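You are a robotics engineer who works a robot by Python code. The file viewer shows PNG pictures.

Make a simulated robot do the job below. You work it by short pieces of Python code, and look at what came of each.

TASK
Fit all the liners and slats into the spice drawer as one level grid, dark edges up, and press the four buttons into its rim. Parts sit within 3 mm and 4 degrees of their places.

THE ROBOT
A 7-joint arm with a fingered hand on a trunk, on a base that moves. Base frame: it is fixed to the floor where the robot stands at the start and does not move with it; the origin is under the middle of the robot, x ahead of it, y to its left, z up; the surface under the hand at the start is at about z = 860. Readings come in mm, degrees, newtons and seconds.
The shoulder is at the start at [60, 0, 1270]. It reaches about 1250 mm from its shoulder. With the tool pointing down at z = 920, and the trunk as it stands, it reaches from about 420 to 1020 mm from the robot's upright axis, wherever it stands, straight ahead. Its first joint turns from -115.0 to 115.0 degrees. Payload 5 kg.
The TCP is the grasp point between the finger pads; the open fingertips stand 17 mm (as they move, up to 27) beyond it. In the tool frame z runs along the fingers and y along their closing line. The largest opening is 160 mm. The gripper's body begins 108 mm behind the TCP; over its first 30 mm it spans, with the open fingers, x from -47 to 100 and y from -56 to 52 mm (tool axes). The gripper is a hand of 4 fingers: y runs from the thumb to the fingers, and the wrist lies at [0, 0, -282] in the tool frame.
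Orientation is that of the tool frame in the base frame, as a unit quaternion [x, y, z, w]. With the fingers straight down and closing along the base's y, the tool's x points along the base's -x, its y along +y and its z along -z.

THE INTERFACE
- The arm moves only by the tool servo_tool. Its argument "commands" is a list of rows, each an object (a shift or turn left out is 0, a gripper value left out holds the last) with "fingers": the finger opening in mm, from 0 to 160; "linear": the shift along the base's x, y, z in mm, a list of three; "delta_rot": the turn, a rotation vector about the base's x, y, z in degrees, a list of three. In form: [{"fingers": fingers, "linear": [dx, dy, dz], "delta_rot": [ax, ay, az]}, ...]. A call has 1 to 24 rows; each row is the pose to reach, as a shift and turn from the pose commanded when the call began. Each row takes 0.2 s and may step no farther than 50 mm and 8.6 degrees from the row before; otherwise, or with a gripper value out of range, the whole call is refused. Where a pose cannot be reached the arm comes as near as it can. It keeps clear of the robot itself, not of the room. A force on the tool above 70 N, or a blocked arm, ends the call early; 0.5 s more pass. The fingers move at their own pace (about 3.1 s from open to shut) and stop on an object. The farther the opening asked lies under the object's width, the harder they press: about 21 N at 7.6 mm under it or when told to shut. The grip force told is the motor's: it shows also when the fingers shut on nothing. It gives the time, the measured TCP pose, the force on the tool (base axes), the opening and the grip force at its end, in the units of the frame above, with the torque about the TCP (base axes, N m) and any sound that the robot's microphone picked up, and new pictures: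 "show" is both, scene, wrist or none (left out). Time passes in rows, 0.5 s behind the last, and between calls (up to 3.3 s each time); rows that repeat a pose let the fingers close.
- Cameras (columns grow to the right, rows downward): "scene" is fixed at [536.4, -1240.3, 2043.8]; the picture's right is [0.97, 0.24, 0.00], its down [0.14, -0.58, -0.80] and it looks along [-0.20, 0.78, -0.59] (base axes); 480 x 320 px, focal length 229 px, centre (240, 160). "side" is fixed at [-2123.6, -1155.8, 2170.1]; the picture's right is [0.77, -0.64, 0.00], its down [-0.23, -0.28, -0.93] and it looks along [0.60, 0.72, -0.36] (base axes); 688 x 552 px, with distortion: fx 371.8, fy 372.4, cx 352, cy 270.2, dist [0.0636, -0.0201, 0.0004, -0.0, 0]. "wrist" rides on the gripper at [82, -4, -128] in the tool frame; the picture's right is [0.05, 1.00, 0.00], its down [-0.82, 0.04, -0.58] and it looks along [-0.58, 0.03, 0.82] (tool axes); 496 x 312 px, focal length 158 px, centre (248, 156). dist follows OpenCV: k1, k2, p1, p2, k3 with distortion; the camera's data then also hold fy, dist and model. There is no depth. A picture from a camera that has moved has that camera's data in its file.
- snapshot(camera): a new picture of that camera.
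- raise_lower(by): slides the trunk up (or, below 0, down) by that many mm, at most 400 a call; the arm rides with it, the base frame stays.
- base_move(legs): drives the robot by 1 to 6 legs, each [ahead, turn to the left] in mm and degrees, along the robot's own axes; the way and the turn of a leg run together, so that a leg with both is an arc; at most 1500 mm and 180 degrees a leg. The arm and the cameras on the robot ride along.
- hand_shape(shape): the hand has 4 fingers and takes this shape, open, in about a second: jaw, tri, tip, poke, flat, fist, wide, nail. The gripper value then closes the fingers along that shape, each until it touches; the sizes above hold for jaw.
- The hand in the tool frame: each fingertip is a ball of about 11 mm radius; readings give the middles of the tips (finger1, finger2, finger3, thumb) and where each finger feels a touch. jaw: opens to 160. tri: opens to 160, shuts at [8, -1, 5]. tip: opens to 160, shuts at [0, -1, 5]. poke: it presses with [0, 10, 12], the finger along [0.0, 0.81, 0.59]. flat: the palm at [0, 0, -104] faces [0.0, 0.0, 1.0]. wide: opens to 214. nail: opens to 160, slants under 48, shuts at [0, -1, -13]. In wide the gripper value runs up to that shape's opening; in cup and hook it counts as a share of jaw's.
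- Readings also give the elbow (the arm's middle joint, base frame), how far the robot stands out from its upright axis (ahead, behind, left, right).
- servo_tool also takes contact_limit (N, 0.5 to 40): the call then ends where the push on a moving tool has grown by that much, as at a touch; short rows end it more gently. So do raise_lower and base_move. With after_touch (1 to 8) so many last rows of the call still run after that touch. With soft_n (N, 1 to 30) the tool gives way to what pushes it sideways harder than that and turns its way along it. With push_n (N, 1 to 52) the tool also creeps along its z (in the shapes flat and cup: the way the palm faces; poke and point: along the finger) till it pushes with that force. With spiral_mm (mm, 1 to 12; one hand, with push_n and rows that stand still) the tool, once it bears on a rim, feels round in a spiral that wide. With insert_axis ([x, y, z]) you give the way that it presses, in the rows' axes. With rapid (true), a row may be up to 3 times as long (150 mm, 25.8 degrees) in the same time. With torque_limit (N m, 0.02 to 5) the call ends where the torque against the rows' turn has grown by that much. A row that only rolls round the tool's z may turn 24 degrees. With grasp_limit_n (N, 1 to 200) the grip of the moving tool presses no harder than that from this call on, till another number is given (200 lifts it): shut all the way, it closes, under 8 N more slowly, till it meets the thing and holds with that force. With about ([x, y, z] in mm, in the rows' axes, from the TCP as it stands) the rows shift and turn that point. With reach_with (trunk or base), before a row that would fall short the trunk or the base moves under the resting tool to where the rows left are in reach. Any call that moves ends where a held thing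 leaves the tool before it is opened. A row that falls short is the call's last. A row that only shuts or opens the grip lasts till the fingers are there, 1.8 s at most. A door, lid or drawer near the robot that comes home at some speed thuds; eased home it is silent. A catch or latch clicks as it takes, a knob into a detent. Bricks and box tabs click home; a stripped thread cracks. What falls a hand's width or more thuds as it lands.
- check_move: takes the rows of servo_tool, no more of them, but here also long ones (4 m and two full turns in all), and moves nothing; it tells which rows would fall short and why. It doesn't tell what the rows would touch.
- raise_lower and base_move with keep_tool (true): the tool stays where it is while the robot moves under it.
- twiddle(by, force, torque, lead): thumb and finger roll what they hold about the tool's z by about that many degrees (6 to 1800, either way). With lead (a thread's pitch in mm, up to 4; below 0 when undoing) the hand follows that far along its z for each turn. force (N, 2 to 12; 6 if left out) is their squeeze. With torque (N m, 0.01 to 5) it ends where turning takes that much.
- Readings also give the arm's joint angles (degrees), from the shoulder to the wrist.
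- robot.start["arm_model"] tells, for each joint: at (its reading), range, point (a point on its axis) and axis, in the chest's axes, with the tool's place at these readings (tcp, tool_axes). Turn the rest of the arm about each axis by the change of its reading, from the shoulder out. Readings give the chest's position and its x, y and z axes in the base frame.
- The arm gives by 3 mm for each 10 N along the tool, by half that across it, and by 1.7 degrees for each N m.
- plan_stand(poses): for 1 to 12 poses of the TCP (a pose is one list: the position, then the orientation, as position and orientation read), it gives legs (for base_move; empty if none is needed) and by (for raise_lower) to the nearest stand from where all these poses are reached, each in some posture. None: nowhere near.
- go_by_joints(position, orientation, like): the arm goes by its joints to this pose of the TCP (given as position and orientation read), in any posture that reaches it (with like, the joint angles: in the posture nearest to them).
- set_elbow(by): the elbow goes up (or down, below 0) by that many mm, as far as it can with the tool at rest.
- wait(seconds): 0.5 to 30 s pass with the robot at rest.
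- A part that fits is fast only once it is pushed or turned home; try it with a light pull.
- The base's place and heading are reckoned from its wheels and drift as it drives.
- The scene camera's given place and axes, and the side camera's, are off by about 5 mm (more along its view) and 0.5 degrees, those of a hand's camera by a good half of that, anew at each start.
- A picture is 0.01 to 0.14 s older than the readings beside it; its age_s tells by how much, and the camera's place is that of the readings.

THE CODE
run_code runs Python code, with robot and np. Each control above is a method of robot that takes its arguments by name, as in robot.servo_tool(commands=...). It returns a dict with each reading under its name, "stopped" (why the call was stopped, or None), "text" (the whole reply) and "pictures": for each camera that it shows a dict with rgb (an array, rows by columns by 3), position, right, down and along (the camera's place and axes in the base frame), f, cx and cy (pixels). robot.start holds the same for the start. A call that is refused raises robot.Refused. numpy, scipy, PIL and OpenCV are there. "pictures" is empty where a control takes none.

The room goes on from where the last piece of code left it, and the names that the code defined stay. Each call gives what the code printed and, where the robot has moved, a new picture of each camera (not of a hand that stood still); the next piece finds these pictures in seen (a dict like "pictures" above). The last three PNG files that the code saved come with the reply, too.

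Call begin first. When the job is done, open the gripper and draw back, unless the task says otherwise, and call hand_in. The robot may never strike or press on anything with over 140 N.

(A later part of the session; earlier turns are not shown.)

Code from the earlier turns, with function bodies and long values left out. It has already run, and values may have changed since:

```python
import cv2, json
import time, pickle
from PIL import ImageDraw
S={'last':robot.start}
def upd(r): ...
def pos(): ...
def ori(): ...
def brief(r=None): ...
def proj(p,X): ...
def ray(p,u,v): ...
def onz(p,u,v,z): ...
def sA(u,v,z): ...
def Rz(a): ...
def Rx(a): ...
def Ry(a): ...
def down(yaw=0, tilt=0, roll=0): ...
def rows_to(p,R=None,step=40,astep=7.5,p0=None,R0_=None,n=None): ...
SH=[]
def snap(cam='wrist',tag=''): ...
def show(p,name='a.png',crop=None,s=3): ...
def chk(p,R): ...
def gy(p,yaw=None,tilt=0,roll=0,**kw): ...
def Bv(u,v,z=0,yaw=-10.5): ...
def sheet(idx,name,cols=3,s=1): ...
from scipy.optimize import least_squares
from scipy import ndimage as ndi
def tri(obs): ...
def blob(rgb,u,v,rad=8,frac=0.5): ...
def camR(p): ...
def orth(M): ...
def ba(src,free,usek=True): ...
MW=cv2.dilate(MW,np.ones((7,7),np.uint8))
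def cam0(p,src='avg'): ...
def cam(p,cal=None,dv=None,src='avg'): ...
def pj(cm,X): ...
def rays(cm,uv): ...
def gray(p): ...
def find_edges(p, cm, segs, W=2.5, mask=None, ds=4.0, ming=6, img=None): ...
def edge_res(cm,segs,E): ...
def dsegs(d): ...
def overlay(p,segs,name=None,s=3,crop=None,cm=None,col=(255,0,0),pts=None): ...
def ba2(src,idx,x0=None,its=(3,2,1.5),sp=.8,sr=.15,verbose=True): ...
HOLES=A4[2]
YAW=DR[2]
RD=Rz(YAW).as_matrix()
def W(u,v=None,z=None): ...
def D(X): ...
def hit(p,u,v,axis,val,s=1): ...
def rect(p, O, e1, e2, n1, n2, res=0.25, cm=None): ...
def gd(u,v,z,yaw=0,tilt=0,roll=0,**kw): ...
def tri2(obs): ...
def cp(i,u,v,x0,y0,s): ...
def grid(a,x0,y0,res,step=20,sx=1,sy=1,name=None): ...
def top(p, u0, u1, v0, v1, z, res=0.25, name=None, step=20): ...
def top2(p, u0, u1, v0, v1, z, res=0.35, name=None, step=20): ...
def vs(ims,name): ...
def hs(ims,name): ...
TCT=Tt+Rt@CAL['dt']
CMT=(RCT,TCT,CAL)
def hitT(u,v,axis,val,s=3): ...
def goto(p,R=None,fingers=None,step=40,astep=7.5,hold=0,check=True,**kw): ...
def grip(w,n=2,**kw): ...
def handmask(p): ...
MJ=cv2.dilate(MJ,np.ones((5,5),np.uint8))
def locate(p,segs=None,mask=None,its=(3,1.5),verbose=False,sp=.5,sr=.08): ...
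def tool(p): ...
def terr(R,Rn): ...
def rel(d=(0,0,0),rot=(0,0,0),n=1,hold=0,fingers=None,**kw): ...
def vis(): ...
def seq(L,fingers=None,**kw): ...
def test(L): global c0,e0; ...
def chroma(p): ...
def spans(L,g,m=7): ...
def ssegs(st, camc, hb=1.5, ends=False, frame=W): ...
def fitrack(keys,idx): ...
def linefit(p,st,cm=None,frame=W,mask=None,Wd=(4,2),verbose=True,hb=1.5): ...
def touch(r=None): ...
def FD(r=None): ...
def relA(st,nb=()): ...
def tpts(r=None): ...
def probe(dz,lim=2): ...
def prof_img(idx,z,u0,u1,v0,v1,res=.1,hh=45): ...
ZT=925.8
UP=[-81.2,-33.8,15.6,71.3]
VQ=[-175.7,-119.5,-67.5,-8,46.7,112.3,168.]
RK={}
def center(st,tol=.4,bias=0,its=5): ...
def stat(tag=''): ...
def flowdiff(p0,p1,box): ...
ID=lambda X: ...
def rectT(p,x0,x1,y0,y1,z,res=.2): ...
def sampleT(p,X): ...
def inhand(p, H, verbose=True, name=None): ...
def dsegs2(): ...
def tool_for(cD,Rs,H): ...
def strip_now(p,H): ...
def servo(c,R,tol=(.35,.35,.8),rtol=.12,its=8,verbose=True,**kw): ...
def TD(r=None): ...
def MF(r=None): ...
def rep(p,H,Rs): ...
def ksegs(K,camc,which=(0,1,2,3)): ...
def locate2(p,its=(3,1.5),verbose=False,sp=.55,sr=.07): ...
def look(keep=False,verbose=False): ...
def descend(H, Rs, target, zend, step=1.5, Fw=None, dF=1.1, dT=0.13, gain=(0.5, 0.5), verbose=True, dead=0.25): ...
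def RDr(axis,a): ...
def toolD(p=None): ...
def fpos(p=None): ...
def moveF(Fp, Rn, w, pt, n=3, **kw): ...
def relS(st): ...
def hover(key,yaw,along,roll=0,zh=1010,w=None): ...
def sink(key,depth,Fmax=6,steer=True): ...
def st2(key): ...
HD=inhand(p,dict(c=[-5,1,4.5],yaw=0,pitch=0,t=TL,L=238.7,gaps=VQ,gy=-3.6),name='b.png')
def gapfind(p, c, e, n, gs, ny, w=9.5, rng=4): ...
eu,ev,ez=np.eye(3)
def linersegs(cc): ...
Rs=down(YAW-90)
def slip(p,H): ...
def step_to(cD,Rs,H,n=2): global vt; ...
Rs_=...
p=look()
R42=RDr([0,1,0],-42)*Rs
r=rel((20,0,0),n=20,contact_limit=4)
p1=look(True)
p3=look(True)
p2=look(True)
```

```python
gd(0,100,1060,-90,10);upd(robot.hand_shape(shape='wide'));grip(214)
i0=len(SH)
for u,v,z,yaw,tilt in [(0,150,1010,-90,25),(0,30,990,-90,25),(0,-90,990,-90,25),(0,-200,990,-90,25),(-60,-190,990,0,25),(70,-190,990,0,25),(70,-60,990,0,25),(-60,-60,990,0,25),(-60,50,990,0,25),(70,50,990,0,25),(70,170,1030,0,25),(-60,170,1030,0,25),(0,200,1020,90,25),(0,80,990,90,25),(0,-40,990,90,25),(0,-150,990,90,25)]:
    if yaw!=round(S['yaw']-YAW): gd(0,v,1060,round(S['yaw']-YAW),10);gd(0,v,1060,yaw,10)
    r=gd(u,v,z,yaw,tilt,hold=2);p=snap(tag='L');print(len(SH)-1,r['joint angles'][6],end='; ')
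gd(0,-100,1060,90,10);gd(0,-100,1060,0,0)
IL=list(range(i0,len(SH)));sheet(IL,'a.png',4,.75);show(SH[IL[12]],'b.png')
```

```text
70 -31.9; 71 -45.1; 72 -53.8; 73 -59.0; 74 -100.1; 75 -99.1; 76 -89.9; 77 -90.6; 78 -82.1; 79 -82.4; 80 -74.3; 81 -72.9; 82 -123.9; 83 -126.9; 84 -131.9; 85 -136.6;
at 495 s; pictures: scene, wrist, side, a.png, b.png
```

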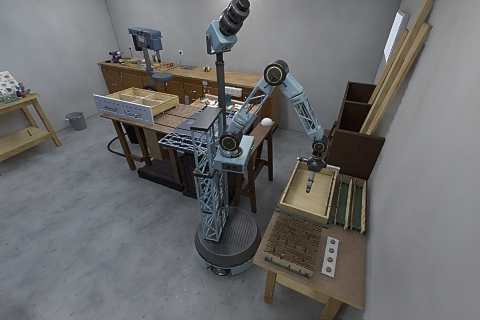

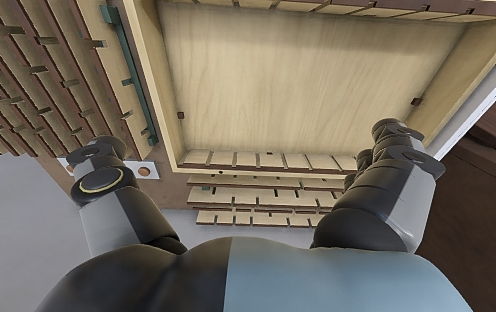

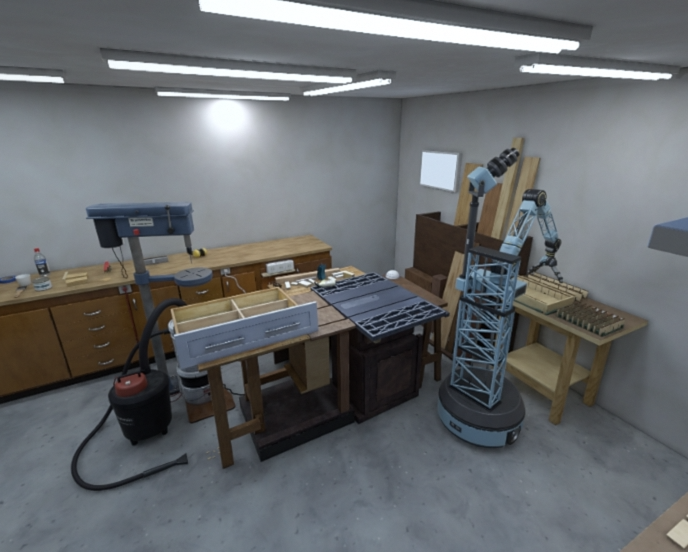

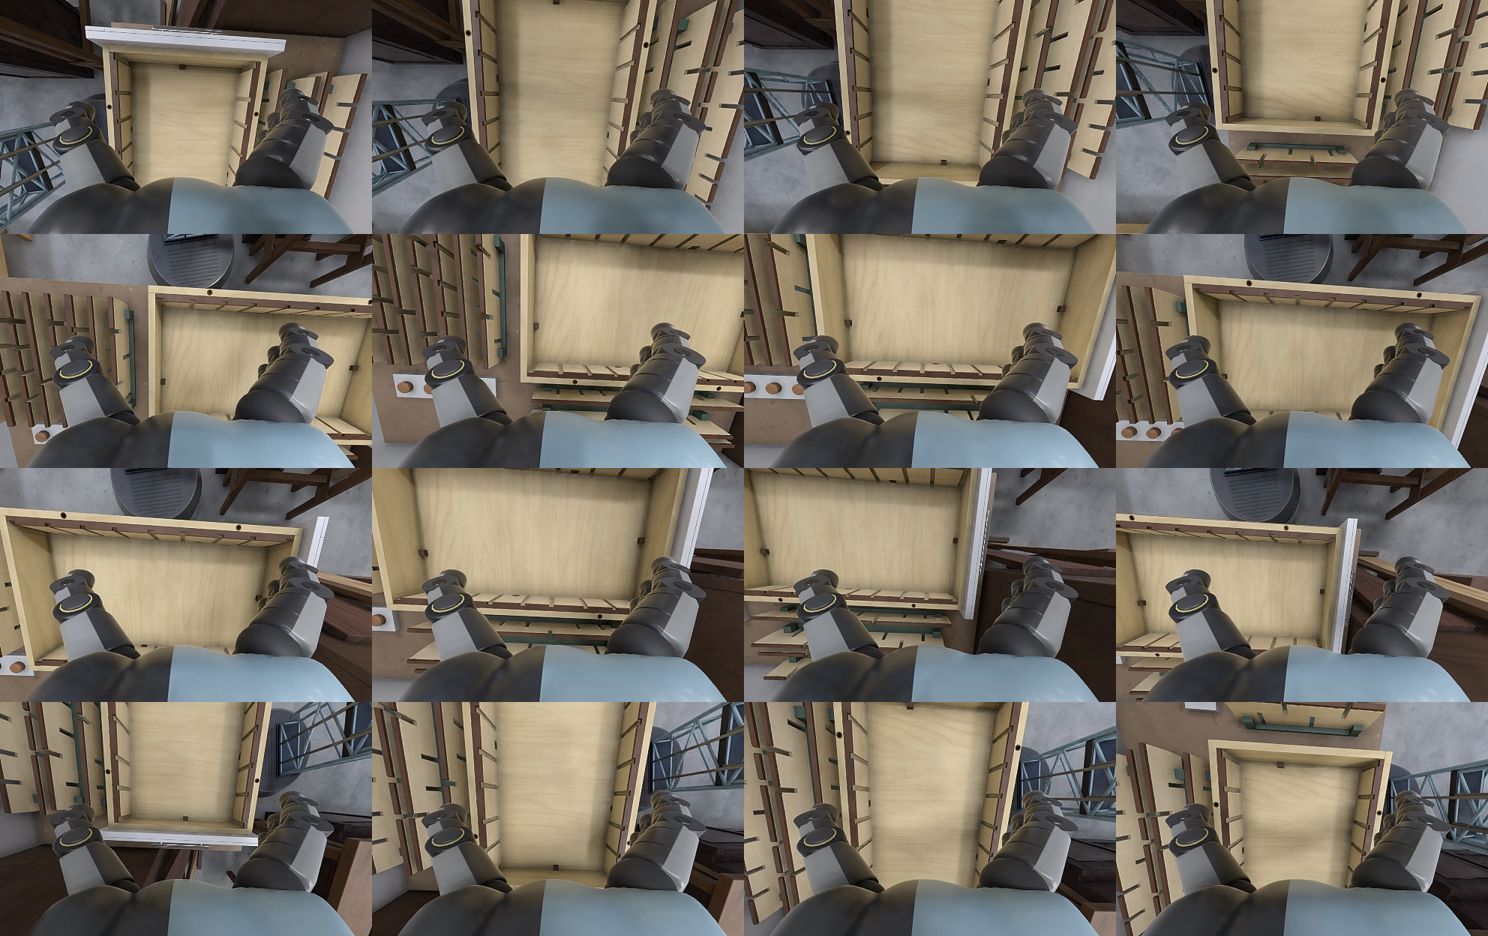

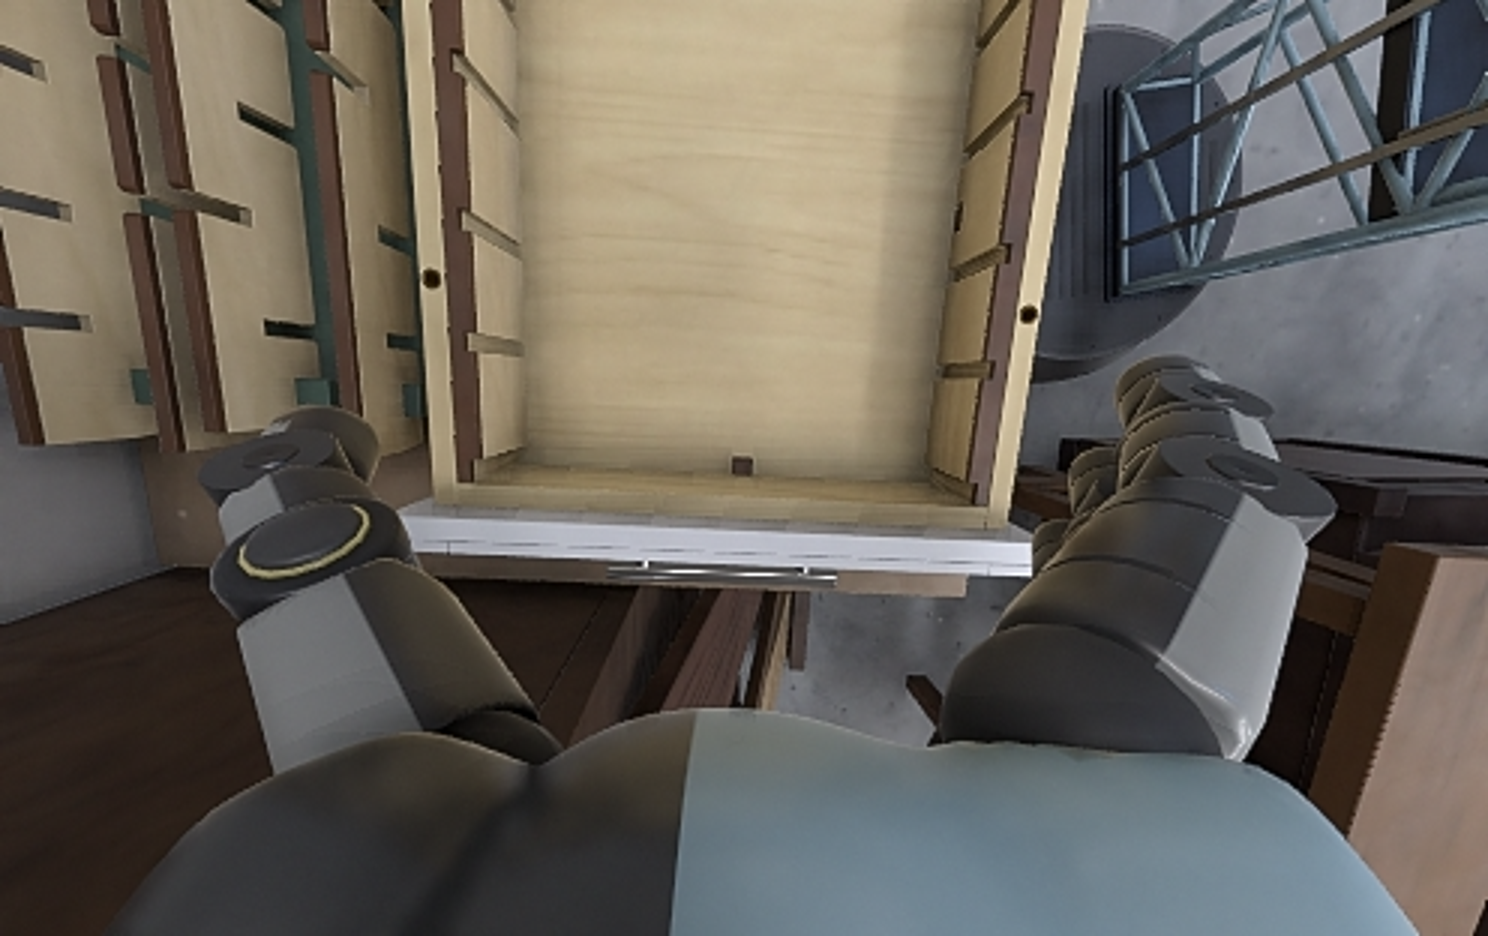

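```python
G=dict(a=139.67,bs=-239.58,bn=239.58,t=12.07,z=931.8,zl=931.8,un=-127.8,uf=127.9,hb=3.,gw=9.,of=0.,rs=-226.3,rn=226.3)
for j,g in enumerate(VQ): G['q%d'%j]=g
for j,h in enumerate(D(HOLES)): G['hu%d'%j],G['hv%d'%j]=h[:2]
def S3(a,b,pol,n): return (W(a),W(b),pol,RD@np.array(n,float))
def basesegs(G,cc,liners=True):
    a,bs,bn,t,z=G['a'],G['bs'],G['bn'],G['t'],G['z']
    o=[S3([-a,bs+5,z],[-a,bn-5,z],1,-eu),S3([a,bs+5,z],[a,bn-5,z],1,eu),S3([-a+15,bs,z],[a-15,bs,z],1,-ev),
       S3([-a-t,bs,z],[-a-t,bn,z],1,eu),S3([a+t,bs,z],[a+t,bn,z],1,-eu),S3([-a,bs-t,z],[a,bs-t,z],1,ev)]
    if cc[1]<150: o.append(S3([-a+15,bn,z],[a-15,bn,z],1,ev))
    if not liners: return o,[]
    o2=[]
    for u,n,of in ((G['un'],1,0),(G['uf'],-1,G['of'])):
        q=[G['q%d'%j]+of for j in range(7)];ins=(cc[0]-u)*n>0
        zz=G['zl']-(G['hb'] if ins else 0);pts=[G['rs']+3]+[x for g in q for x in (g-8,g+8)]+[G['rn']-3]
        for x0,x1 in zip(pts[::2],pts[1::2]): o.append(S3([u,x0,zz],[u,x1,zz],1,n*eu))
        if (cc[0]-u)*n>55:
            for v,sg in [(g+s*G['gw']/2,s) for g in q for s in (-1,1)]+[(G['rs']+of,1),(G['rn']+of,-1)]:
                if abs(v-cc[1])<170: o2.append(S3([u,v,885],[u,v,925],1,sg*ev))
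    return o,o2
def bundle(G,idx,segf,free,its=(2.5,1.5,1.2),mask=MW,holes=True,prior=1.5,sp=.45,sr=.07):
    G=dict(G);g0=np.array([G[k] for k in free])
    for i in idx: SH[i].setdefault('dv',np.zeros(6))
    for Wd in its:
        ob={}
        for i in idx:
            p=SH[i];cm=cam(p);cc=D(cm[1]);s1,s2=segf(G,cc,i);m=p.get('mask',mask)
            E1=find_edges(p,cm,s1,Wd,m,ds=7);E2=find_edges(p,cm,s2,min(Wd,1.8),m,ds=4,ming=5) if s2 else np.zeros((0,7))
            hs_=[]
            if holes:
                for j in range(4):
                    uv=pj(cm,W(G['hu%d'%j],G['hv%d'%j],G['z']))[0]
                    if np.isfinite(uv).all() and 8<uv[0]<488 and 8<uv[1]<304 and not m[int(uv[1])-4:int(uv[1])+5,int(uv[0])-4:int(uv[0])+5].any():
                        b=blob(p['rgb'],*uv,rad=5,frac=.45)
                        if b and b[0]<2: hs_.append((j,b[1]))
            ob[i]=(cc,E1,E2,hs_)
        def r1(G,i,dv):
            cc,E1,E2,hs_=ob[i];cm=cam(SH[i],None,dv);s1,s2=segf(G,cc,i)
            return np.r_[edge_res(cm,s1,E1)/.4,edge_res(cm,s2,E2)/.4 if len(E2) else [],np.ravel([(pj(cm,W(G['hu%d'%j],G['hv%d'%j],G['z']))[0]-uv)/.15 for j,uv in hs_]),dv/np.array([sp]*3+[sr]*3)]
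        for gn in range(2):
            ng=len(free);N=ng+6*len(idx);A=np.zeros((N,N));b=np.zeros(N);allr=[]
            for a,i in enumerate(idx):
                dv=SH[i]['dv'];r=r1(G,i,dv);w=1/np.sqrt(1+(r/.7)**2);w[-6:]=1;allr.append(r[:-6]*.4)
                J=np.zeros((len(r),ng+6))
                for j,k in enumerate(free): G2=dict(G);G2[k]+=.05;J[:,j]=(r1(G2,i,dv)-r)/.05
                for j in range(6): d2=dv.copy();d2[j]+=.02;J[:,ng+j]=(r1(G,i,d2)-r)/.02
                ii=np.r_[np.arange(ng),ng+6*a+np.arange(6)];A[np.ix_(ii,ii)]+=J.T@(J*w[:,None]);b[ii]-=J.T@(r*w)
            A[:ng,:ng]+=np.eye(ng)/prior**2;b[:ng]-=(np.array([G[k] for k in free])-g0)/prior**2
            x=np.linalg.solve(A,b)
            for j,k in enumerate(free): G[k]+=x[j]
            for a,i in enumerate(idx): SH[i]['dv']=SH[i]['dv']+x[ng+6*a:ng+6*a+6]
    print('mad %.3f'%np.median(np.abs(np.concatenate(allr))),'dv mean',np.mean([SH[i]['dv'] for i in idx],0),'sd',np.std([SH[i]['dv'] for i in idx],0))
    print({k:round(float(G[k]),2) for k in free});return G
t0=time.time()
old=[i for i in range(1,15) if i!=10]
G=bundle(G,old+IL,lambda G,cc,i:basesegs(G,cc,i>20),list(G));print(time.time()-t0)
print(tri2([cp(38,660,108,0,0,3),cp(82,410,535,0,0,3)]),tri2([cp(2,1392,733,0,0,3),cp(38,660,108,0,0,3)]))
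top2(SH[81],-180,180,200,300,960,.3,step=10,name='a.png')
```

```text
Traceback (most recent call last):
  File "code59", line 56, in <module>
    G=bundle(G,old+IL,lambda G,cc,i:basesegs(G,cc,i>20),list(G));print(time.time()-t0)
  File "code59", line 43, in bundle
    dv=SH[i]['dv'];r=r1(G,i,dv);w=1/np.sqrt(1+(r/.7)**2);w[-6:]=1;allr.append(r[:-6]*.4)
                     ~~^^^^^^^^
  File "code59", line 39, in r1
    return np.r_[edge_res(cm,s1,E1)/.4,edge_res(cm,s2,E2)/.4 if len(E2) else [],np.ravel([(pj(cm,W(G['hu%d'%j],G['hv%d'%j],G['z']))[0]-uv)/.15 for j,uv in hs_]),dv/np.array([sp]*3+[sr]*3)]
                                       ~~~~~~~~^^^^^^^^^^
  File "code11", line 64, in edge_res
    j=E[:,0].astype(int);X=A[j]+(B[j]-A[j])*E[:,1:2]
                           ~^^^
IndexError: index 15 is out of bounds for axis 0 with size 15
at 495 s; pictures: none, as the robot has not moved
```

```python
def basesegs(G,cc,liners=True):
    a,bs,bn,t,z=G['a'],G['bs'],G['bn'],G['t'],G['z']
    o=[S3([-a,bs+5,z],[-a,bn-5,z],1,-eu),S3([a,bs+5,z],[a,bn-5,z],1,eu),S3([-a+15,bs,z],[a-15,bs,z],1,-ev),
       S3([-a-t,bs,z],[-a-t,bn,z],1,eu),S3([a+t,bs,z],[a+t,bn,z],1,-eu),S3([-a,bs-t,z],[a,bs-t,z],1,ev)]
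    if cc[1]<150: o.append(S3([-a+15,bn,z],[a-15,bn,z],1,ev))
    if not liners: return o,[]
    o2=[]
    for u,n,of in ((G['un'],1,0),(G['uf'],-1,G['of'])):
        q=[G['q%d'%j]+of for j in range(7)];dist=cc[0]*n+128
        zz=G['zl']-(G['hb'] if dist>0 else 0);pts=[G['rs']+3]+[x for g in q for x in (g-8,g+8)]+[G['rn']-3]
        for x0,x1 in zip(pts[::2],pts[1::2]): o.append(S3([u,x0,zz],[u,x1,zz],1,n*eu))
        if dist>55:
            for v,sg,v0 in [(g+s*G['gw']/2,s,g0) for g,g0 in zip(q,VQ) for s in (-1,1)]+[(G['rs']+of,1,-226),(G['rn']+of,-1,226)]:
                if abs(v0-cc[1])<170: o2.append(S3([u,v,885],[u,v,925],1,sg*ev))
    return o,o2
t0=time.time()
G=bundle(G,old+IL,lambda G,cc,i:basesegs(G,cc,i>20),list(G));print(time.time()-t0)
print(tri2([cp(38,660,108,0,0,3),cp(82,410,535,0,0,3)]),tri2([cp(2,1392,733,0,0,3),cp(38,660,108,0,0,3)]))
hs([top2(SH[i],-180,180,200,300,960,.3,step=10) for i in (81,82,70,80)],'a.png')
```

```text
mad 0.109 dv mean [-0.1   0.02  0.    0.01  0.02  0.01] sd [0.26 0.3  0.44 0.03 0.03 0.05]
{'a': 139.8, 'bs': -239.57, 'bn': 239.84, 't': 12.01, 'z': 931.63, 'zl': 930.84, 'un': -127.84, 'uf': 128.4, 'hb': 3.96, 'gw': 9.21, 'of': 0.29, 'rs': -226.66, 'rn': 226.83, 'q0': -175.68, 'q1': -119.8, 'q2': -67.86, 'q3': -7.87, 'q4': 46.15, 'q5': 112.02, 'q6': 168.02, 'hu0': -145.78, 'hv0': -147.75, 'hu1': -145.76, 'hv1': 140.29, 'hu2': 146.19, 'hv2': -147.74, 'hu3': 146.2, 'hv3': 140.16}
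5.394889831542969
(array([161.2 , 263.02, 935.82]), array([4.21, 4.21])) (array([162.77, 252.69, 952.99]), array([1.37, 1.37]))
at 495 s; pictures: a.png
```

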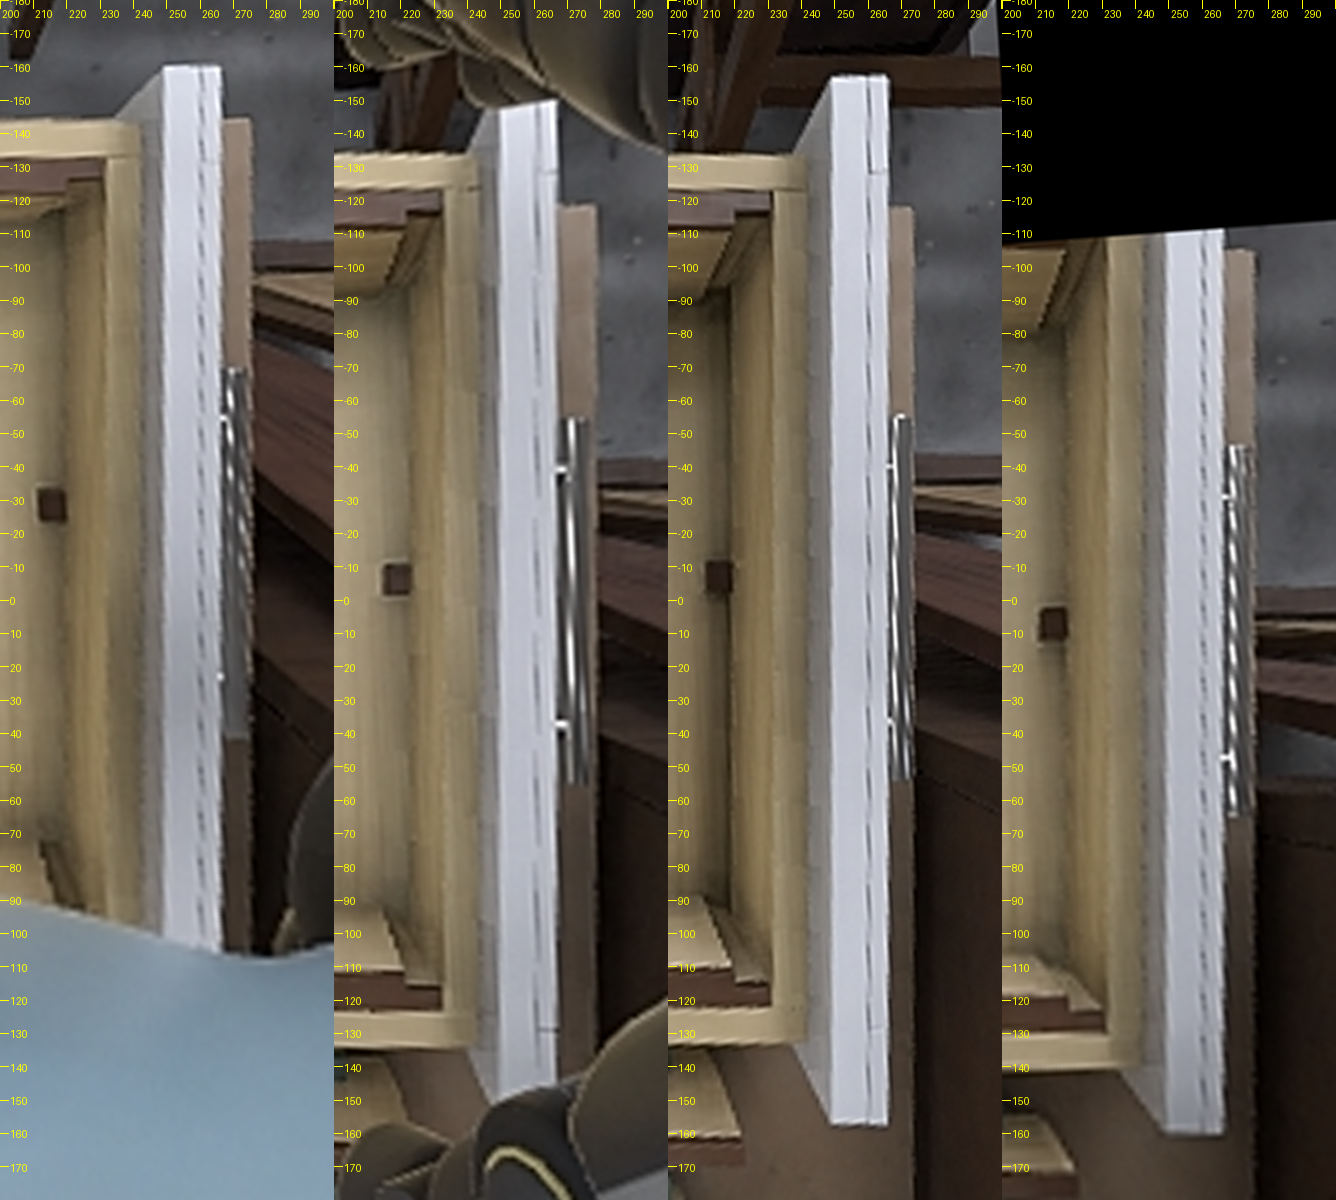

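```python
TS,TL=7.3,11.8
for k in RK: RK[k]['t']=TS if RK[k]['t']<10 else TL
VQ=[G['q%d'%j]+G['of']/2 for j in range(7)]
ZR=931.2
PL={}   # placed strips, as landmarks
def placedsegs(cc):
    o=[]
    for st in PL.values():
        o+=[(a,b,-1,n) for a,b,_,n in ssegs(st,cc,G['hb'])]
    return o
def heldmask(H):
    m=MJ.copy()
    if H is not None:
        R=(Rz(H['yaw'])*Rx(H.get('roll',0))).as_matrix()
        X=np.array([H['c']+R@[x,y,z] for x in (-H['L'],min(H['L'],125-H['c'][0])) for y in (-H['t']/2,H['t']/2) for z in (0,60)])
        hull=cv2.convexHull(pj(CMT,X).round().astype(np.int32));mm=np.zeros_like(m);cv2.fillPoly(mm,[hull],1)
        m|=cv2.dilate(mm,np.ones((7,7),np.uint8))
    return m
S['H']=None
def locate3(p,its=(3,1.5),verbose=False,sp=.55,sr=.07,mask=None):
    dv=np.zeros(6);cc=D(cam(p,None,dv)[1]);s1,s2=basesegs(G,cc);s1=s1+placedsegs(cc)
    if any(k in PL for k in ('A0','A1','A3','A4','A7','A8')): s2=[]
    m=heldmask(S['H']) if mask is None else mask
    for Wd in its:
        cm=cam(p,None,dv);E=find_edges(p,cm,s1,Wd,m,ds=6);E2=find_edges(p,cm,s2,min(Wd,1.8),m,ds=4,ming=5) if s2 else []
        hs_=[]
        for j in range(4):
            if j in S.get('filled',[]): continue
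            X=W(G['hu%d'%j],G['hv%d'%j],G['z']);uv=pj(cm,X)[0]
            if np.isfinite(uv).all() and 8<uv[0]<488 and 8<uv[1]<304 and not m[int(uv[1])-3:int(uv[1])+4,int(uv[0])-3:int(uv[0])+4].any():
                b=blob(p['rgb'],*uv,rad=5,frac=.45)
                if b and b[0]<Wd: hs_.append((X,b[1]))
        def f(x):
            cm=cam(p,None,x);return np.r_[edge_res(cm,s1,E)/.4,edge_res(cm,s2,E2)/.4 if len(E2) else [],np.ravel([(pj(cm,X)[0]-uv)/.25 for X,uv in hs_]),x/np.array([sp]*3+[sr]*3)]
        s=least_squares(f,dv,loss='soft_l1',f_scale=.8);dv=s.x
    p['dv']=dv;p['cov']=np.linalg.inv(s.jac.T@s.jac);p['mask']=m
    if verbose: print('locate n',len(E),len(E2),len(hs_),'dv',dv,'sd',np.sqrt(np.diag(p['cov'])),'mad %.2f'%(np.median(np.abs(s.fun))*.4))
    return dv
def look(keep=False,verbose=False):
    p=snap();locate3(p,verbose=verbose)
    if not keep: SH.pop()
    return p
def RTof(H): return Rz(H['yaw'])*Ry(H['pitch'])*Rx(H.get('roll',0))
def hsegs(H,side,bottom=True):
    R=RTof(H).as_matrix();f=lambda x,y,z:H['c']+R@np.array([x,y,z]);t=H['t'];o=[]
    for sg in (-1,1):
        z=G['hb'] if sg==side else 0
        for a,b in spans(H['L'],H['gaps']): o.append((f(a,sg*t/2,z),f(b,sg*t/2,z),0,R[:,1]))
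    ob=[(f(a,side*t/2,60),f(b,side*t/2,60),0,R[:,1]) for a,b in spans(H['L']-8,H.get('bg',[]),9)] if side and bottom else []
    return o,ob
def inhand2(p,H,name=None,verbose=True,scan=False,along=True):
    H=dict(H);H['c']=np.array(H['c'],float)
    side=-1 if H['roll']>0 else 1
    def mk(x):
        h=dict(H);h['c']=H['c']+[0,x[0],0];h['yaw']=H['yaw']+x[1];h['roll']=H['roll']+x[2];return h
    x=np.zeros(3)
    for w in (2.5,1.2):
        E=find_edges(p,CMT,hsegs(mk(x),side)[0],w,MJ,ds=3,ming=5)
        y=least_squares(lambda y:np.r_[edge_res(CMT,hsegs(mk([*y,0]),side)[0],E)/.2,y/[3,1]],x[:2],loss='soft_l1').x;x[:2]=y
    # bottom edge: scan mean gradient over roll
    g=gray(p);sc=[];rr=np.arange(-4,4.01,.1) if scan else np.arange(-2,2.01,.1)
    for dr_ in rr:
        ob=hsegs(mk([*x[:2],dr_]),side)[1];X=np.vstack([a+np.outer(np.linspace(0,1,max(2,int(np.linalg.norm(b-a)/2))),b-a) for a,b,_,_ in ob]);uv=pj(CMT,X)
        ok=np.isfinite(uv).all(1)&(uv[:,1]>2)&(uv[:,1]<120);uv=uv[ok]
        d=ndi.map_coordinates(g,[uv[:,1],uv[:,0]+.5],order=1)-ndi.map_coordinates(g,[uv[:,1],uv[:,0]-.5],order=1)
        sc.append(np.mean(d)*(-side))
    sc=np.array(sc);valid=np.abs(H['roll']+rr)>3.2
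    k=np.argmax(np.where(valid,sc,-99));H=mk([*x[:2],rr[k] if sc[k]>3 else 0]);H['bs']=sc[k]
    R=RTof(H).as_matrix();obs=[]
    for g_ in H['gaps']:
        xx=H['c'][0]+g_
        if not -135<xx<96: continue
        s=np.arange(-14,14.01,.1);X=H['c']+(g_+s)[:,None,None]*R[:,0]+(H['gy']+np.array([-.7,0,.7]))[None,:,None]*R[:,1]
        col=sampleT(p,X).mean(1)
        if np.isnan(col).any(): continue
        ref=np.median(col[np.abs(s)>9],0);d=np.linalg.norm(col-ref,axis=1);d=np.minimum(d,np.percentile(d[np.abs(s)<5],40))
        w=np.convolve(d,np.ones(95)/95,'same');m=np.abs(s)<4;t_=w[m]>w[m].max()*.97;obs.append((g_,s[m][t_].mean(),w[m].max()))
    H['obs']=obs
    if verbose: print('in hand c',H['c'],'yaw %.2f roll %.2f (%.0f)'%(H['yaw'],H['roll'],H['bs']),'gaps',np.round(obs,1).tolist())
    if name:
        im=rectT(p,-170,110,-20,20,H['c'][2]);dr=ImageDraw.Draw(im)
        def px(X):
            X=TCT+(X-TCT)*(H['c'][2]-TCT[2])/(X[2]-TCT[2]);return ((X[0]+170)/.2,(X[1]+20)/.2)
        for g_ in list(H['gaps'])+[-H['L'],H['L']]:
            a=px(H['c']+g_*R[:,0]);dr.line([a[0],140,a[0],175],fill=(0,255,0))
        for g_ in H.get('bg',[]):
            a=px(H['c']+g_*R[:,0]+45*R[:,2]);dr.line([a[0],20,a[0],45],fill=(0,255,255))
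        o,ob=hsegs(H,side)
        for a,b,_,_ in o+ob:
            for s in np.linspace(0,1,5)[1:-1]: q=px(a+(b-a)*s);dr.line([q[0]-6,q[1],q[0]+6,q[1]],fill=(255,0,0))
        im.save(name)
    return H
def sink(key,depth,Fmax=6,steer=True,verbose=True):
    st=RK[key]
    off,c,x,n,p=relS(st)
    for k in range(22):
        dz=min(c[2]-(ZT-depth),1.5 if c[2]<ZT+9 else 3)
        if dz<.4: break
        lat=-n*off*.5 if (steer and abs(off)>.4 and MF()[2]<1) else np.zeros(3)
        r=rel(lat+[0,0,-dz],hold=2);off,c,x,n,p=relS(st)
        if verbose: print('off %.2f'%off,c,x[0].round(1),MF().round(1),r['grip_width'],[t and t[1:] for t in tpts()])
        if MF()[2]>Fmax: break
    return p
upd(robot.hand_shape(shape='jaw'));grip(30)
gd(0,-400,1030,0,0)
Rn=hover('A6',0,5,roll=6)
p=sink('A6',3,Fmax=4);grip(11,3);st2('A6')
```

```text
centred off 0.34 [   4.97 -536.09  949.9 ] line [-0.72 -0.05  0.17]
ori err [ 0.12  0.37 -0.03] along [0.53 0.   0.  ]
centred off 0.25 [   5.75 -535.34  936.92] line [ 0.11 -0.    0.13]
off 0.22 [   5.47 -536.11  933.46] -0.6 [-0.1 -0.2  0. ] 15.5 [None, None, None, None]
off 1.00 [   4.56 -534.06  930.87] 0.6 [ 0.4 -0.2  0.3] 15.5 [None, None, None, None]
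off -0.10 [   5.63 -536.02  930.36] -0.2 [ 0.   0.  -0.2] 15.5 [None, None, None, None]
off -0.28 [   6.62 -536.89  928.7 ] -0.9 [ 0.2 -0.3 -0.1] 15.5 [None, None, None, None]
off -0.37 [   5.61 -537.22  927.06] -1.1 [-0.4  0.2  0.2] 15.5 [None, None, None, None]
off -0.43 [   6.46 -537.1   925.45] -1.0 [-0.1  0.   0.7] 15.5 [None, None, None, [-36.0, 1.3]]
off -0.36 [   6.76 -536.29  924.54] -0.2 [0.  1.  0.5] 13.7 [None, None, None, [-36.3, -0.8]]
off -0.38 [   6.58 -535.46  924.66] 0.6 [-0.5  0.5  1.4] 14.3 [None, None, None, [-35.9, -1.3]]
off 0.29 [   6.89 -534.87  922.64] 0.5 [-0.2  1.5  2.5] 14.9 [None, None, None, [-35.7, -2.8]]
off -1.22 [   7.14 -536.22  921.7 ] 0.7 [-0.3  0.7  0.9] 12.1 [[7.3, 4.6], [6.5, 4.3], [7.3, 4.9], [-5.4, 3.2]]
at 517 s; pictures: scene, wrist, side
```

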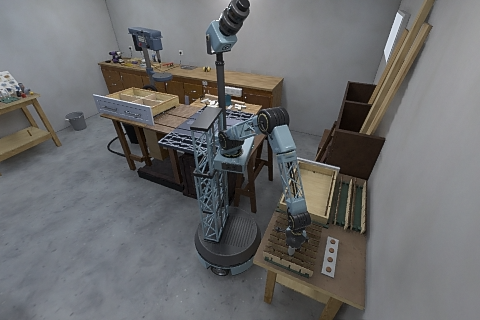

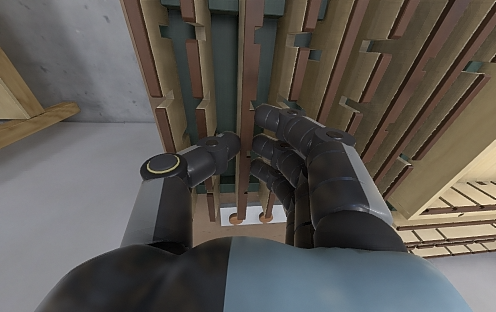

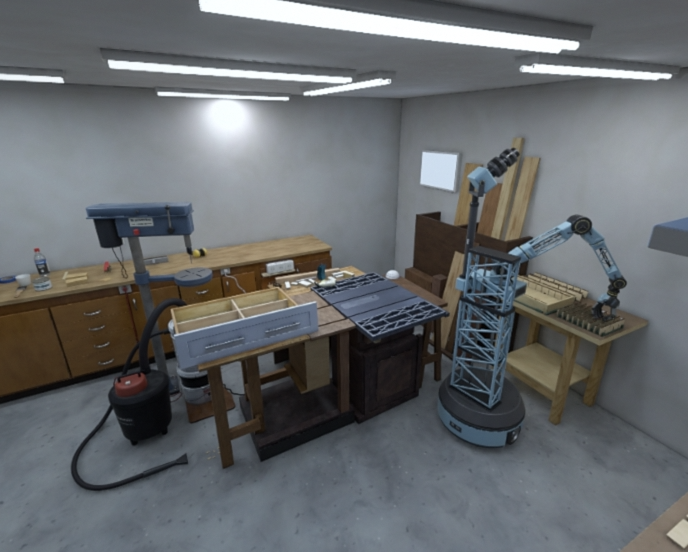

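```python
def mkH(key,p,yaw,roll):
    st=RK[key];c,R=tool(p);Rd=RD.T@R;e=Rz(st['ang']).apply([1,0,0]);sg=np.sign(e@Rd[:,0])
    cT=Rd.T@(st['c']-D(c));cT[1]=0
    tg=sorted(set(st['g'][0])|set(st['g'][1]));tg=[g for g in tg if abs(g)<200]
    if st['t']>10:
        n=Rz(st['ang']).apply([0,1,0])*(1 if st['g'][1] else -1);gy=3.5*np.sign(n@Rd[:,1]);bg=tg+[st.get('key',0)]
    else:
        gy=0;bg=[g for g in st['all'] if min([abs(g-x) for x in tg]+[99])>3]
    return dict(c=cT,yaw=0.,pitch=0.,roll=roll,t=st['t'],L=st['L'],gaps=[sg*g for g in tg],bg=[sg*g for g in bg],gy=gy,key=key)
for k,fl in dict(A0=-1,A1=1,A3=1,A4=-1,A5=1,A7=1,A8=1).items(): RK[k]['all']=[fl*x for x in UP]
for k,fl in dict(B0=1,B2=-1,B3=1,B5=1).items(): RK[k]['all']=[fl*x for x in VQ]
RK['A6']['key']=44;RK['A2']['key']=9
def close_lift(key,yaw,roll,zup=1020):
    grip(0,3);st2(key);p=snap();SH.pop();H=mkH(key,p,yaw,roll)
    for k in range(2): rel((0,0,4),n=2,hold=2);print(MF().round(1),S['last']['grip_width'],[t and t[1:] for t in tpts()])
    r=rel((0,0,24),n=6,contact_limit=4)
    if r['stopped']: print(r['stopped']);raise RuntimeError
    r=rel((0,0,zup-pos()[2]),n=6,hold=4);H['wt']=-MF()[2];stat()
    p=snap(tag='held'+key);H=inhand2(p,H,scan=True,verbose=False);H=inhand2(p,H,name='b.png');show(p,'a.png',(110,0,390,250),4);S['H']=H
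    return H
HD=close_lift('A6',0,6)
```

```text
off -1.32 [   7.34 -536.17  921.7 ] 0.9 [ 0.  -0.5  0. ] 9.9 [[7.6, 5.1], [7.1, 4.9], [7.2, 4.8], [-5.0, 4.0]]
[-0.  -0.2 -1.3] 9.8 [[6.8, 5.4], [7.4, 5.2], [6.9, 4.5], [-5.2, 3.9]]
[ 0.1  0.3 -1. ] 9.7 [[7.0, 4.8], [7.3, 4.5], [7.5, 5.1], [-4.9, 3.3]]
 [   7.06 -535.28 1019.5 ] w 9.7 gf 20.9 T [0.02, 0.01, 0.02] ['mean force: [-0.35, -0.28, -1.03]', 'touch: [[29.8, 7.5, 5.2], [-0.2, 7.2, 4.6], [-30.1, 7.1, 4.8], [0.1, -4.6, 3.5]]'] 
in hand c [6.85 1.42 0.99] yaw 0.02 roll 6.60 (61) gaps [[81.2, 0.1, 27.8], [33.8, -0.3, 18.6], [-15.6, -1.0, 14.4], [-71.3, -1.1, 21.6]]
at 523 s; pictures: scene, wrist, side, b.png, a.png
```

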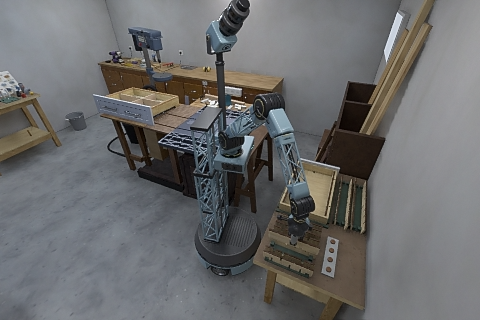

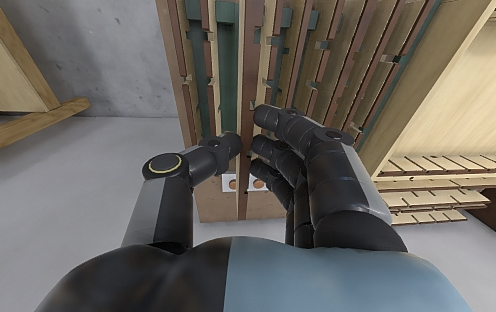

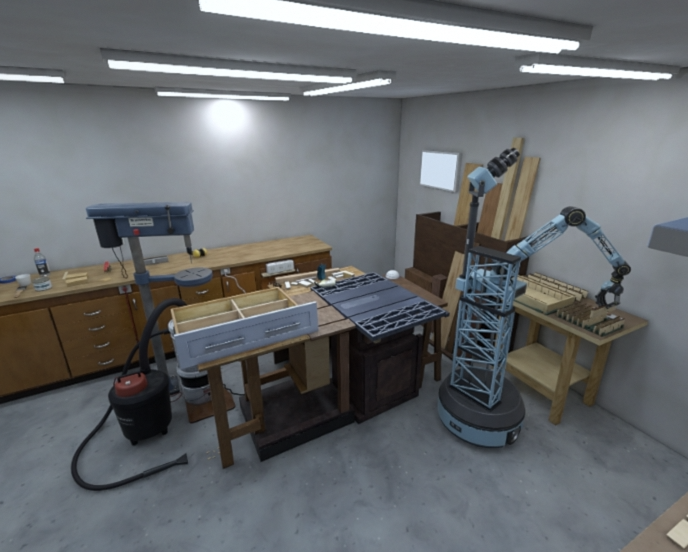

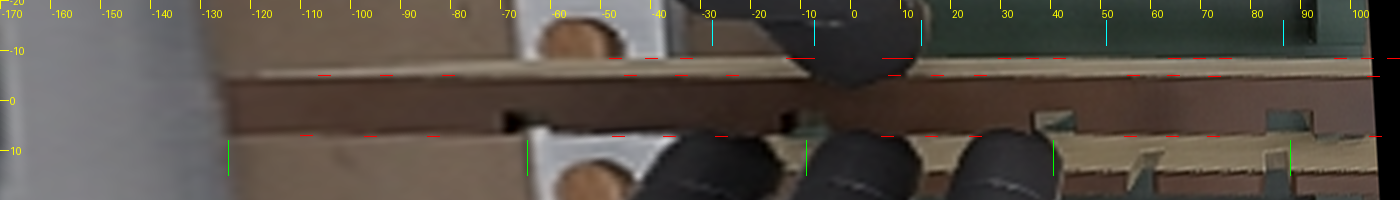

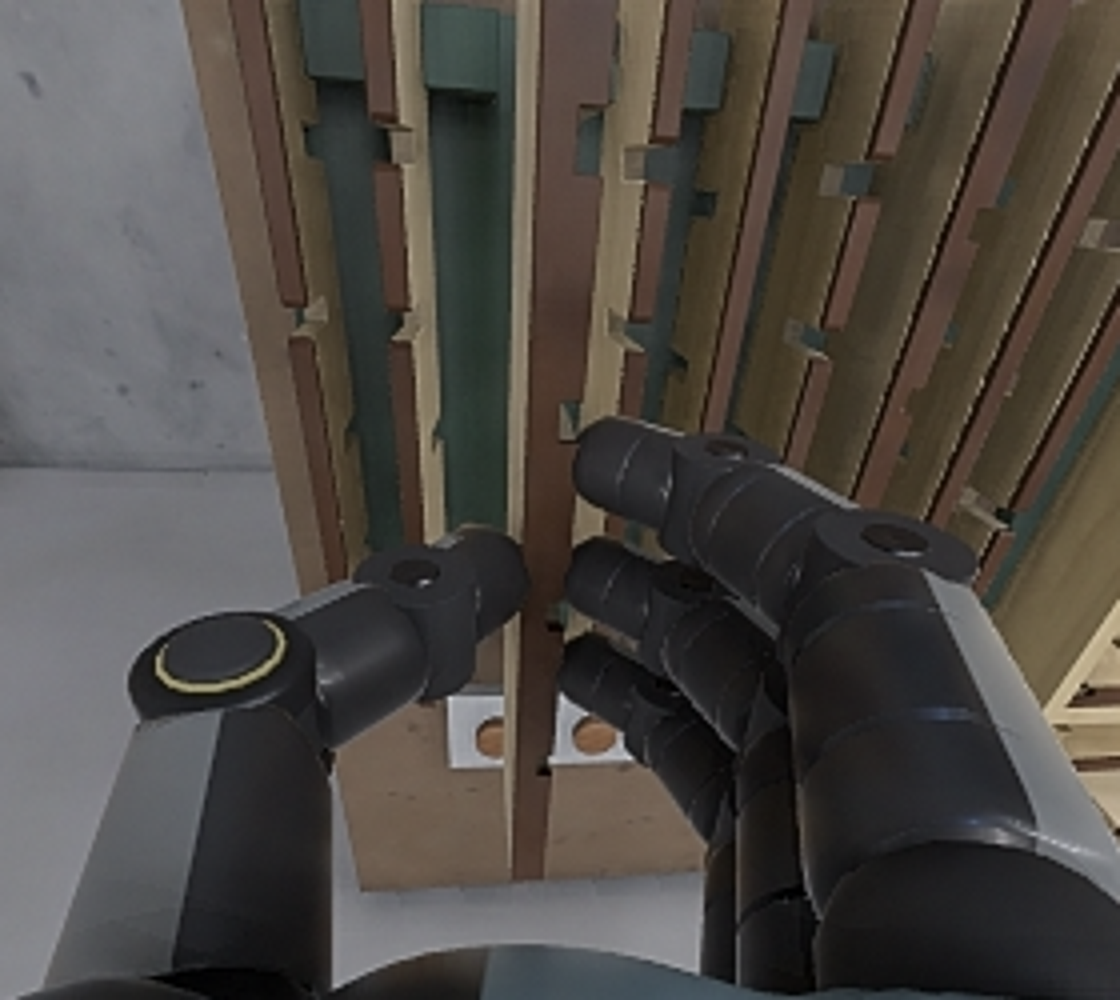

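```python
def sig(p,H):
    R=RTof(H).as_matrix();s=np.arange(-H['L']+3,H['L'],.25);s=s[(H['c'][0]+s>-128)&(H['c'][0]+s<100)];side=-1 if H['roll']>0 else 1
    out=[]
    for y,z in ((H['gy'],0),(side*H['t']/2,45)):
        X=H['c']+s[:,None]*R[:,0]+y*R[:,1]+z*R[:,2];g=np.log(np.nan_to_num(sampleT(p,X).mean(1),nan=80)+15)
        out.append(g-ndi.gaussian_filter1d(g,40))
    return s+H['c'][0],np.array(out)
def pitchdev(p,H):
    x,a=H['ref'];_,b=sig(p,H);best=[]
    m=x<-35;sh=np.arange(-40,41)
    sc=np.array([np.sum(a[:,m]*np.roll(b,-k,1)[:,m]) for k in sh]);k=sc.argmax()
    e=np.gradient(a,axis=1)[:,m]**2;xm=(e*x[m]).sum()/e.sum()
    dx=sh[k]*.25;dz=dx*133/(82.7-xm)   # far part lower by dz
    return np.degrees(dz/-xm),sc[k]/np.sqrt((a[:,m]**2).sum()*(b[:,m]**2).sum())
def ends(p,H,Rs,tgt,upd_=True):
    # errors of the two lower ends in the target strip frame: lateral, along, height over liner tops
    if upd_:
        h=inhand2(p,H,verbose=False);H['c'][1]=h['c'][1];H['yaw']=h['yaw']
        if h['bs']>6: H['roll']=h['roll']
        H['bs']=h['bs']
    c,R=strip_now(p,H);Rd=RD.T@R;Rt_=RD.T@Rs.as_matrix();o=[]
    for sg in (1,-1):
        X=c+Rd@[sg*H['L'],0,60];d=X-np.array([tgt[0],tgt[1],ZR]);o.append([d@Rt_[:,1],d@Rt_[:,0]-sg*H['L'],d[2]])
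    return np.array(o),c,R
def status(p,H,Rs,tgt):
    e,c,R=ends(p,H,Rs,tgt);pd=pitchdev(p,H)
    Rt_=RD.T@Rs.as_matrix();T=TD()@Rt_;F=MF()@Rt_
    print('lat %5.2f %5.2f al %5.2f h %5.1f %5.1f | top %.1f rot'%(e[0,0],e[1,0],e[:,1].mean(),e[0,2],e[1,2],c[2]),(terr(R,Rs)@Rt_).round(2),'| F %4.1f %4.1f up %4.1f'%(F[0],F[1],H['wt']-F[2]),'Tp %5.2f Ty %5.2f'%(T[1],T[2]),'| pit %.1f(%.1f) yaw %.2f roll %.1f(%.0f)'%(*pd,H['yaw'],H['roll'],H['bs']))
    return e,c,R,F,T,pd[0]
def align(H,Rs,tgt,h=1.5,tol=.3,altol=.6,its=14):
    Rt_=RD.T@Rs.as_matrix()
    for k in range(its):
        p=look();e,c,R,F,T,pd=status(p,H,Rs,tgt)
        lat=e[:,0].mean();al=e[:,1].mean();hh=e[:,2].min();er=-terr(R,Rs)@Rt_
        if np.abs(e[:,0]).max()<tol and abs(al)<altol and abs(hh-h)<.7 and abs(er[1])<.4 and abs(er[0])<1: return p,True
        rot=np.where(np.abs(er)>[.5,.3,.3],er,0)
        if k>=2 and abs(er[2])*np.pi/180*H['L']>tol*.65 and not rot.any():
            upd(robot.set_elbow(by=(-12 if S.get('eb',0)>-30 else 60)));S['eb']=S.get('eb',0)-12 if S.get('eb',0)>-30 else 0;rot[2]=er[2]*.7
        d=-Rt_[:,1]*lat*.75*(abs(lat)>tol*.3)-Rt_[:,0]*al*.75*(abs(al)>altol*.5)+ez*(h-hh)*.8
        d=d+np.cross(Rt_@np.radians(rot),-(Rt_[:,2]*62))
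        rel(d,Rt_@rot,n=1+int(np.linalg.norm(d)/5),hold=2)
    return p,False
HD['ref']=sig(SH[-1],HD)
Rs=down(YAW);tgt=(.25,-233.05)
c,R=tool_for([tgt[0],-300,1015],Rs,HD);goto(c,R,step=20)
c,R=tool_for([*tgt,ZR+60+9],Rs,HD);goto(c,R,step=15,hold=1)
p,ok=align(HD,Rs,tgt,h=2.,tol=.35);locate3(p,verbose=True);overlay(p,basesegs(G,D(cam(p)[1]))[0]+basesegs(G,D(cam(p)[1]))[1],'a.png');inhand2(p,HD,'b.png');print(ok)
```

```text
lat  2.02  1.86 al -0.19 h   7.3   8.1 | top 998.9 rot [-0.93 -0.16  0.04] | F -0.4 -0.2 up  1.0 Tp -0.02 Ty -0.01 | pit 0.0(1.0) yaw 0.02 roll 5.7(11)
lat -0.15  2.57 al  0.12 h   4.7   4.9 | top 996.0 rot [ 0.3  -0.04 -0.59] | F  0.3  0.2 up -0.3 Tp -0.05 Ty  0.00 | pit 0.4(0.9) yaw -0.59 roll 6.2(17)
lat  0.83  0.17 al -0.91 h   2.1   2.1 | top 993.3 rot [0.37 0.   0.14] | F  0.0 -0.1 up -0.2 Tp -0.01 Ty -0.01 | pit 0.2(0.9) yaw -0.61 roll 6.3(17)
lat  0.30 -0.28 al  0.18 h   2.3   2.1 | top 993.4 rot [0.41 0.05 0.13] | F  0.2  0.1 up -0.4 Tp -0.04 Ty -0.01 | pit 0.4(0.9) yaw -0.63 roll 6.3(22)
locate n 120 0 1 dv [-0.23  0.16 -0.45 -0.02  0.11  0.07] sd [0.5  0.25 0.66 0.05 0.12 0.05] mad 0.16
in hand c [6.85 1.4  0.99] yaw -0.63 roll 6.30 (22) gaps [[81.2, -0.5, 75.9], [33.8, 0.2, 84.3], [-15.6, -0.3, 25.6], [-71.3, -0.5, 34.0]]
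True
at 531 s; pictures: scene, wrist, side, a.png, b.png
```

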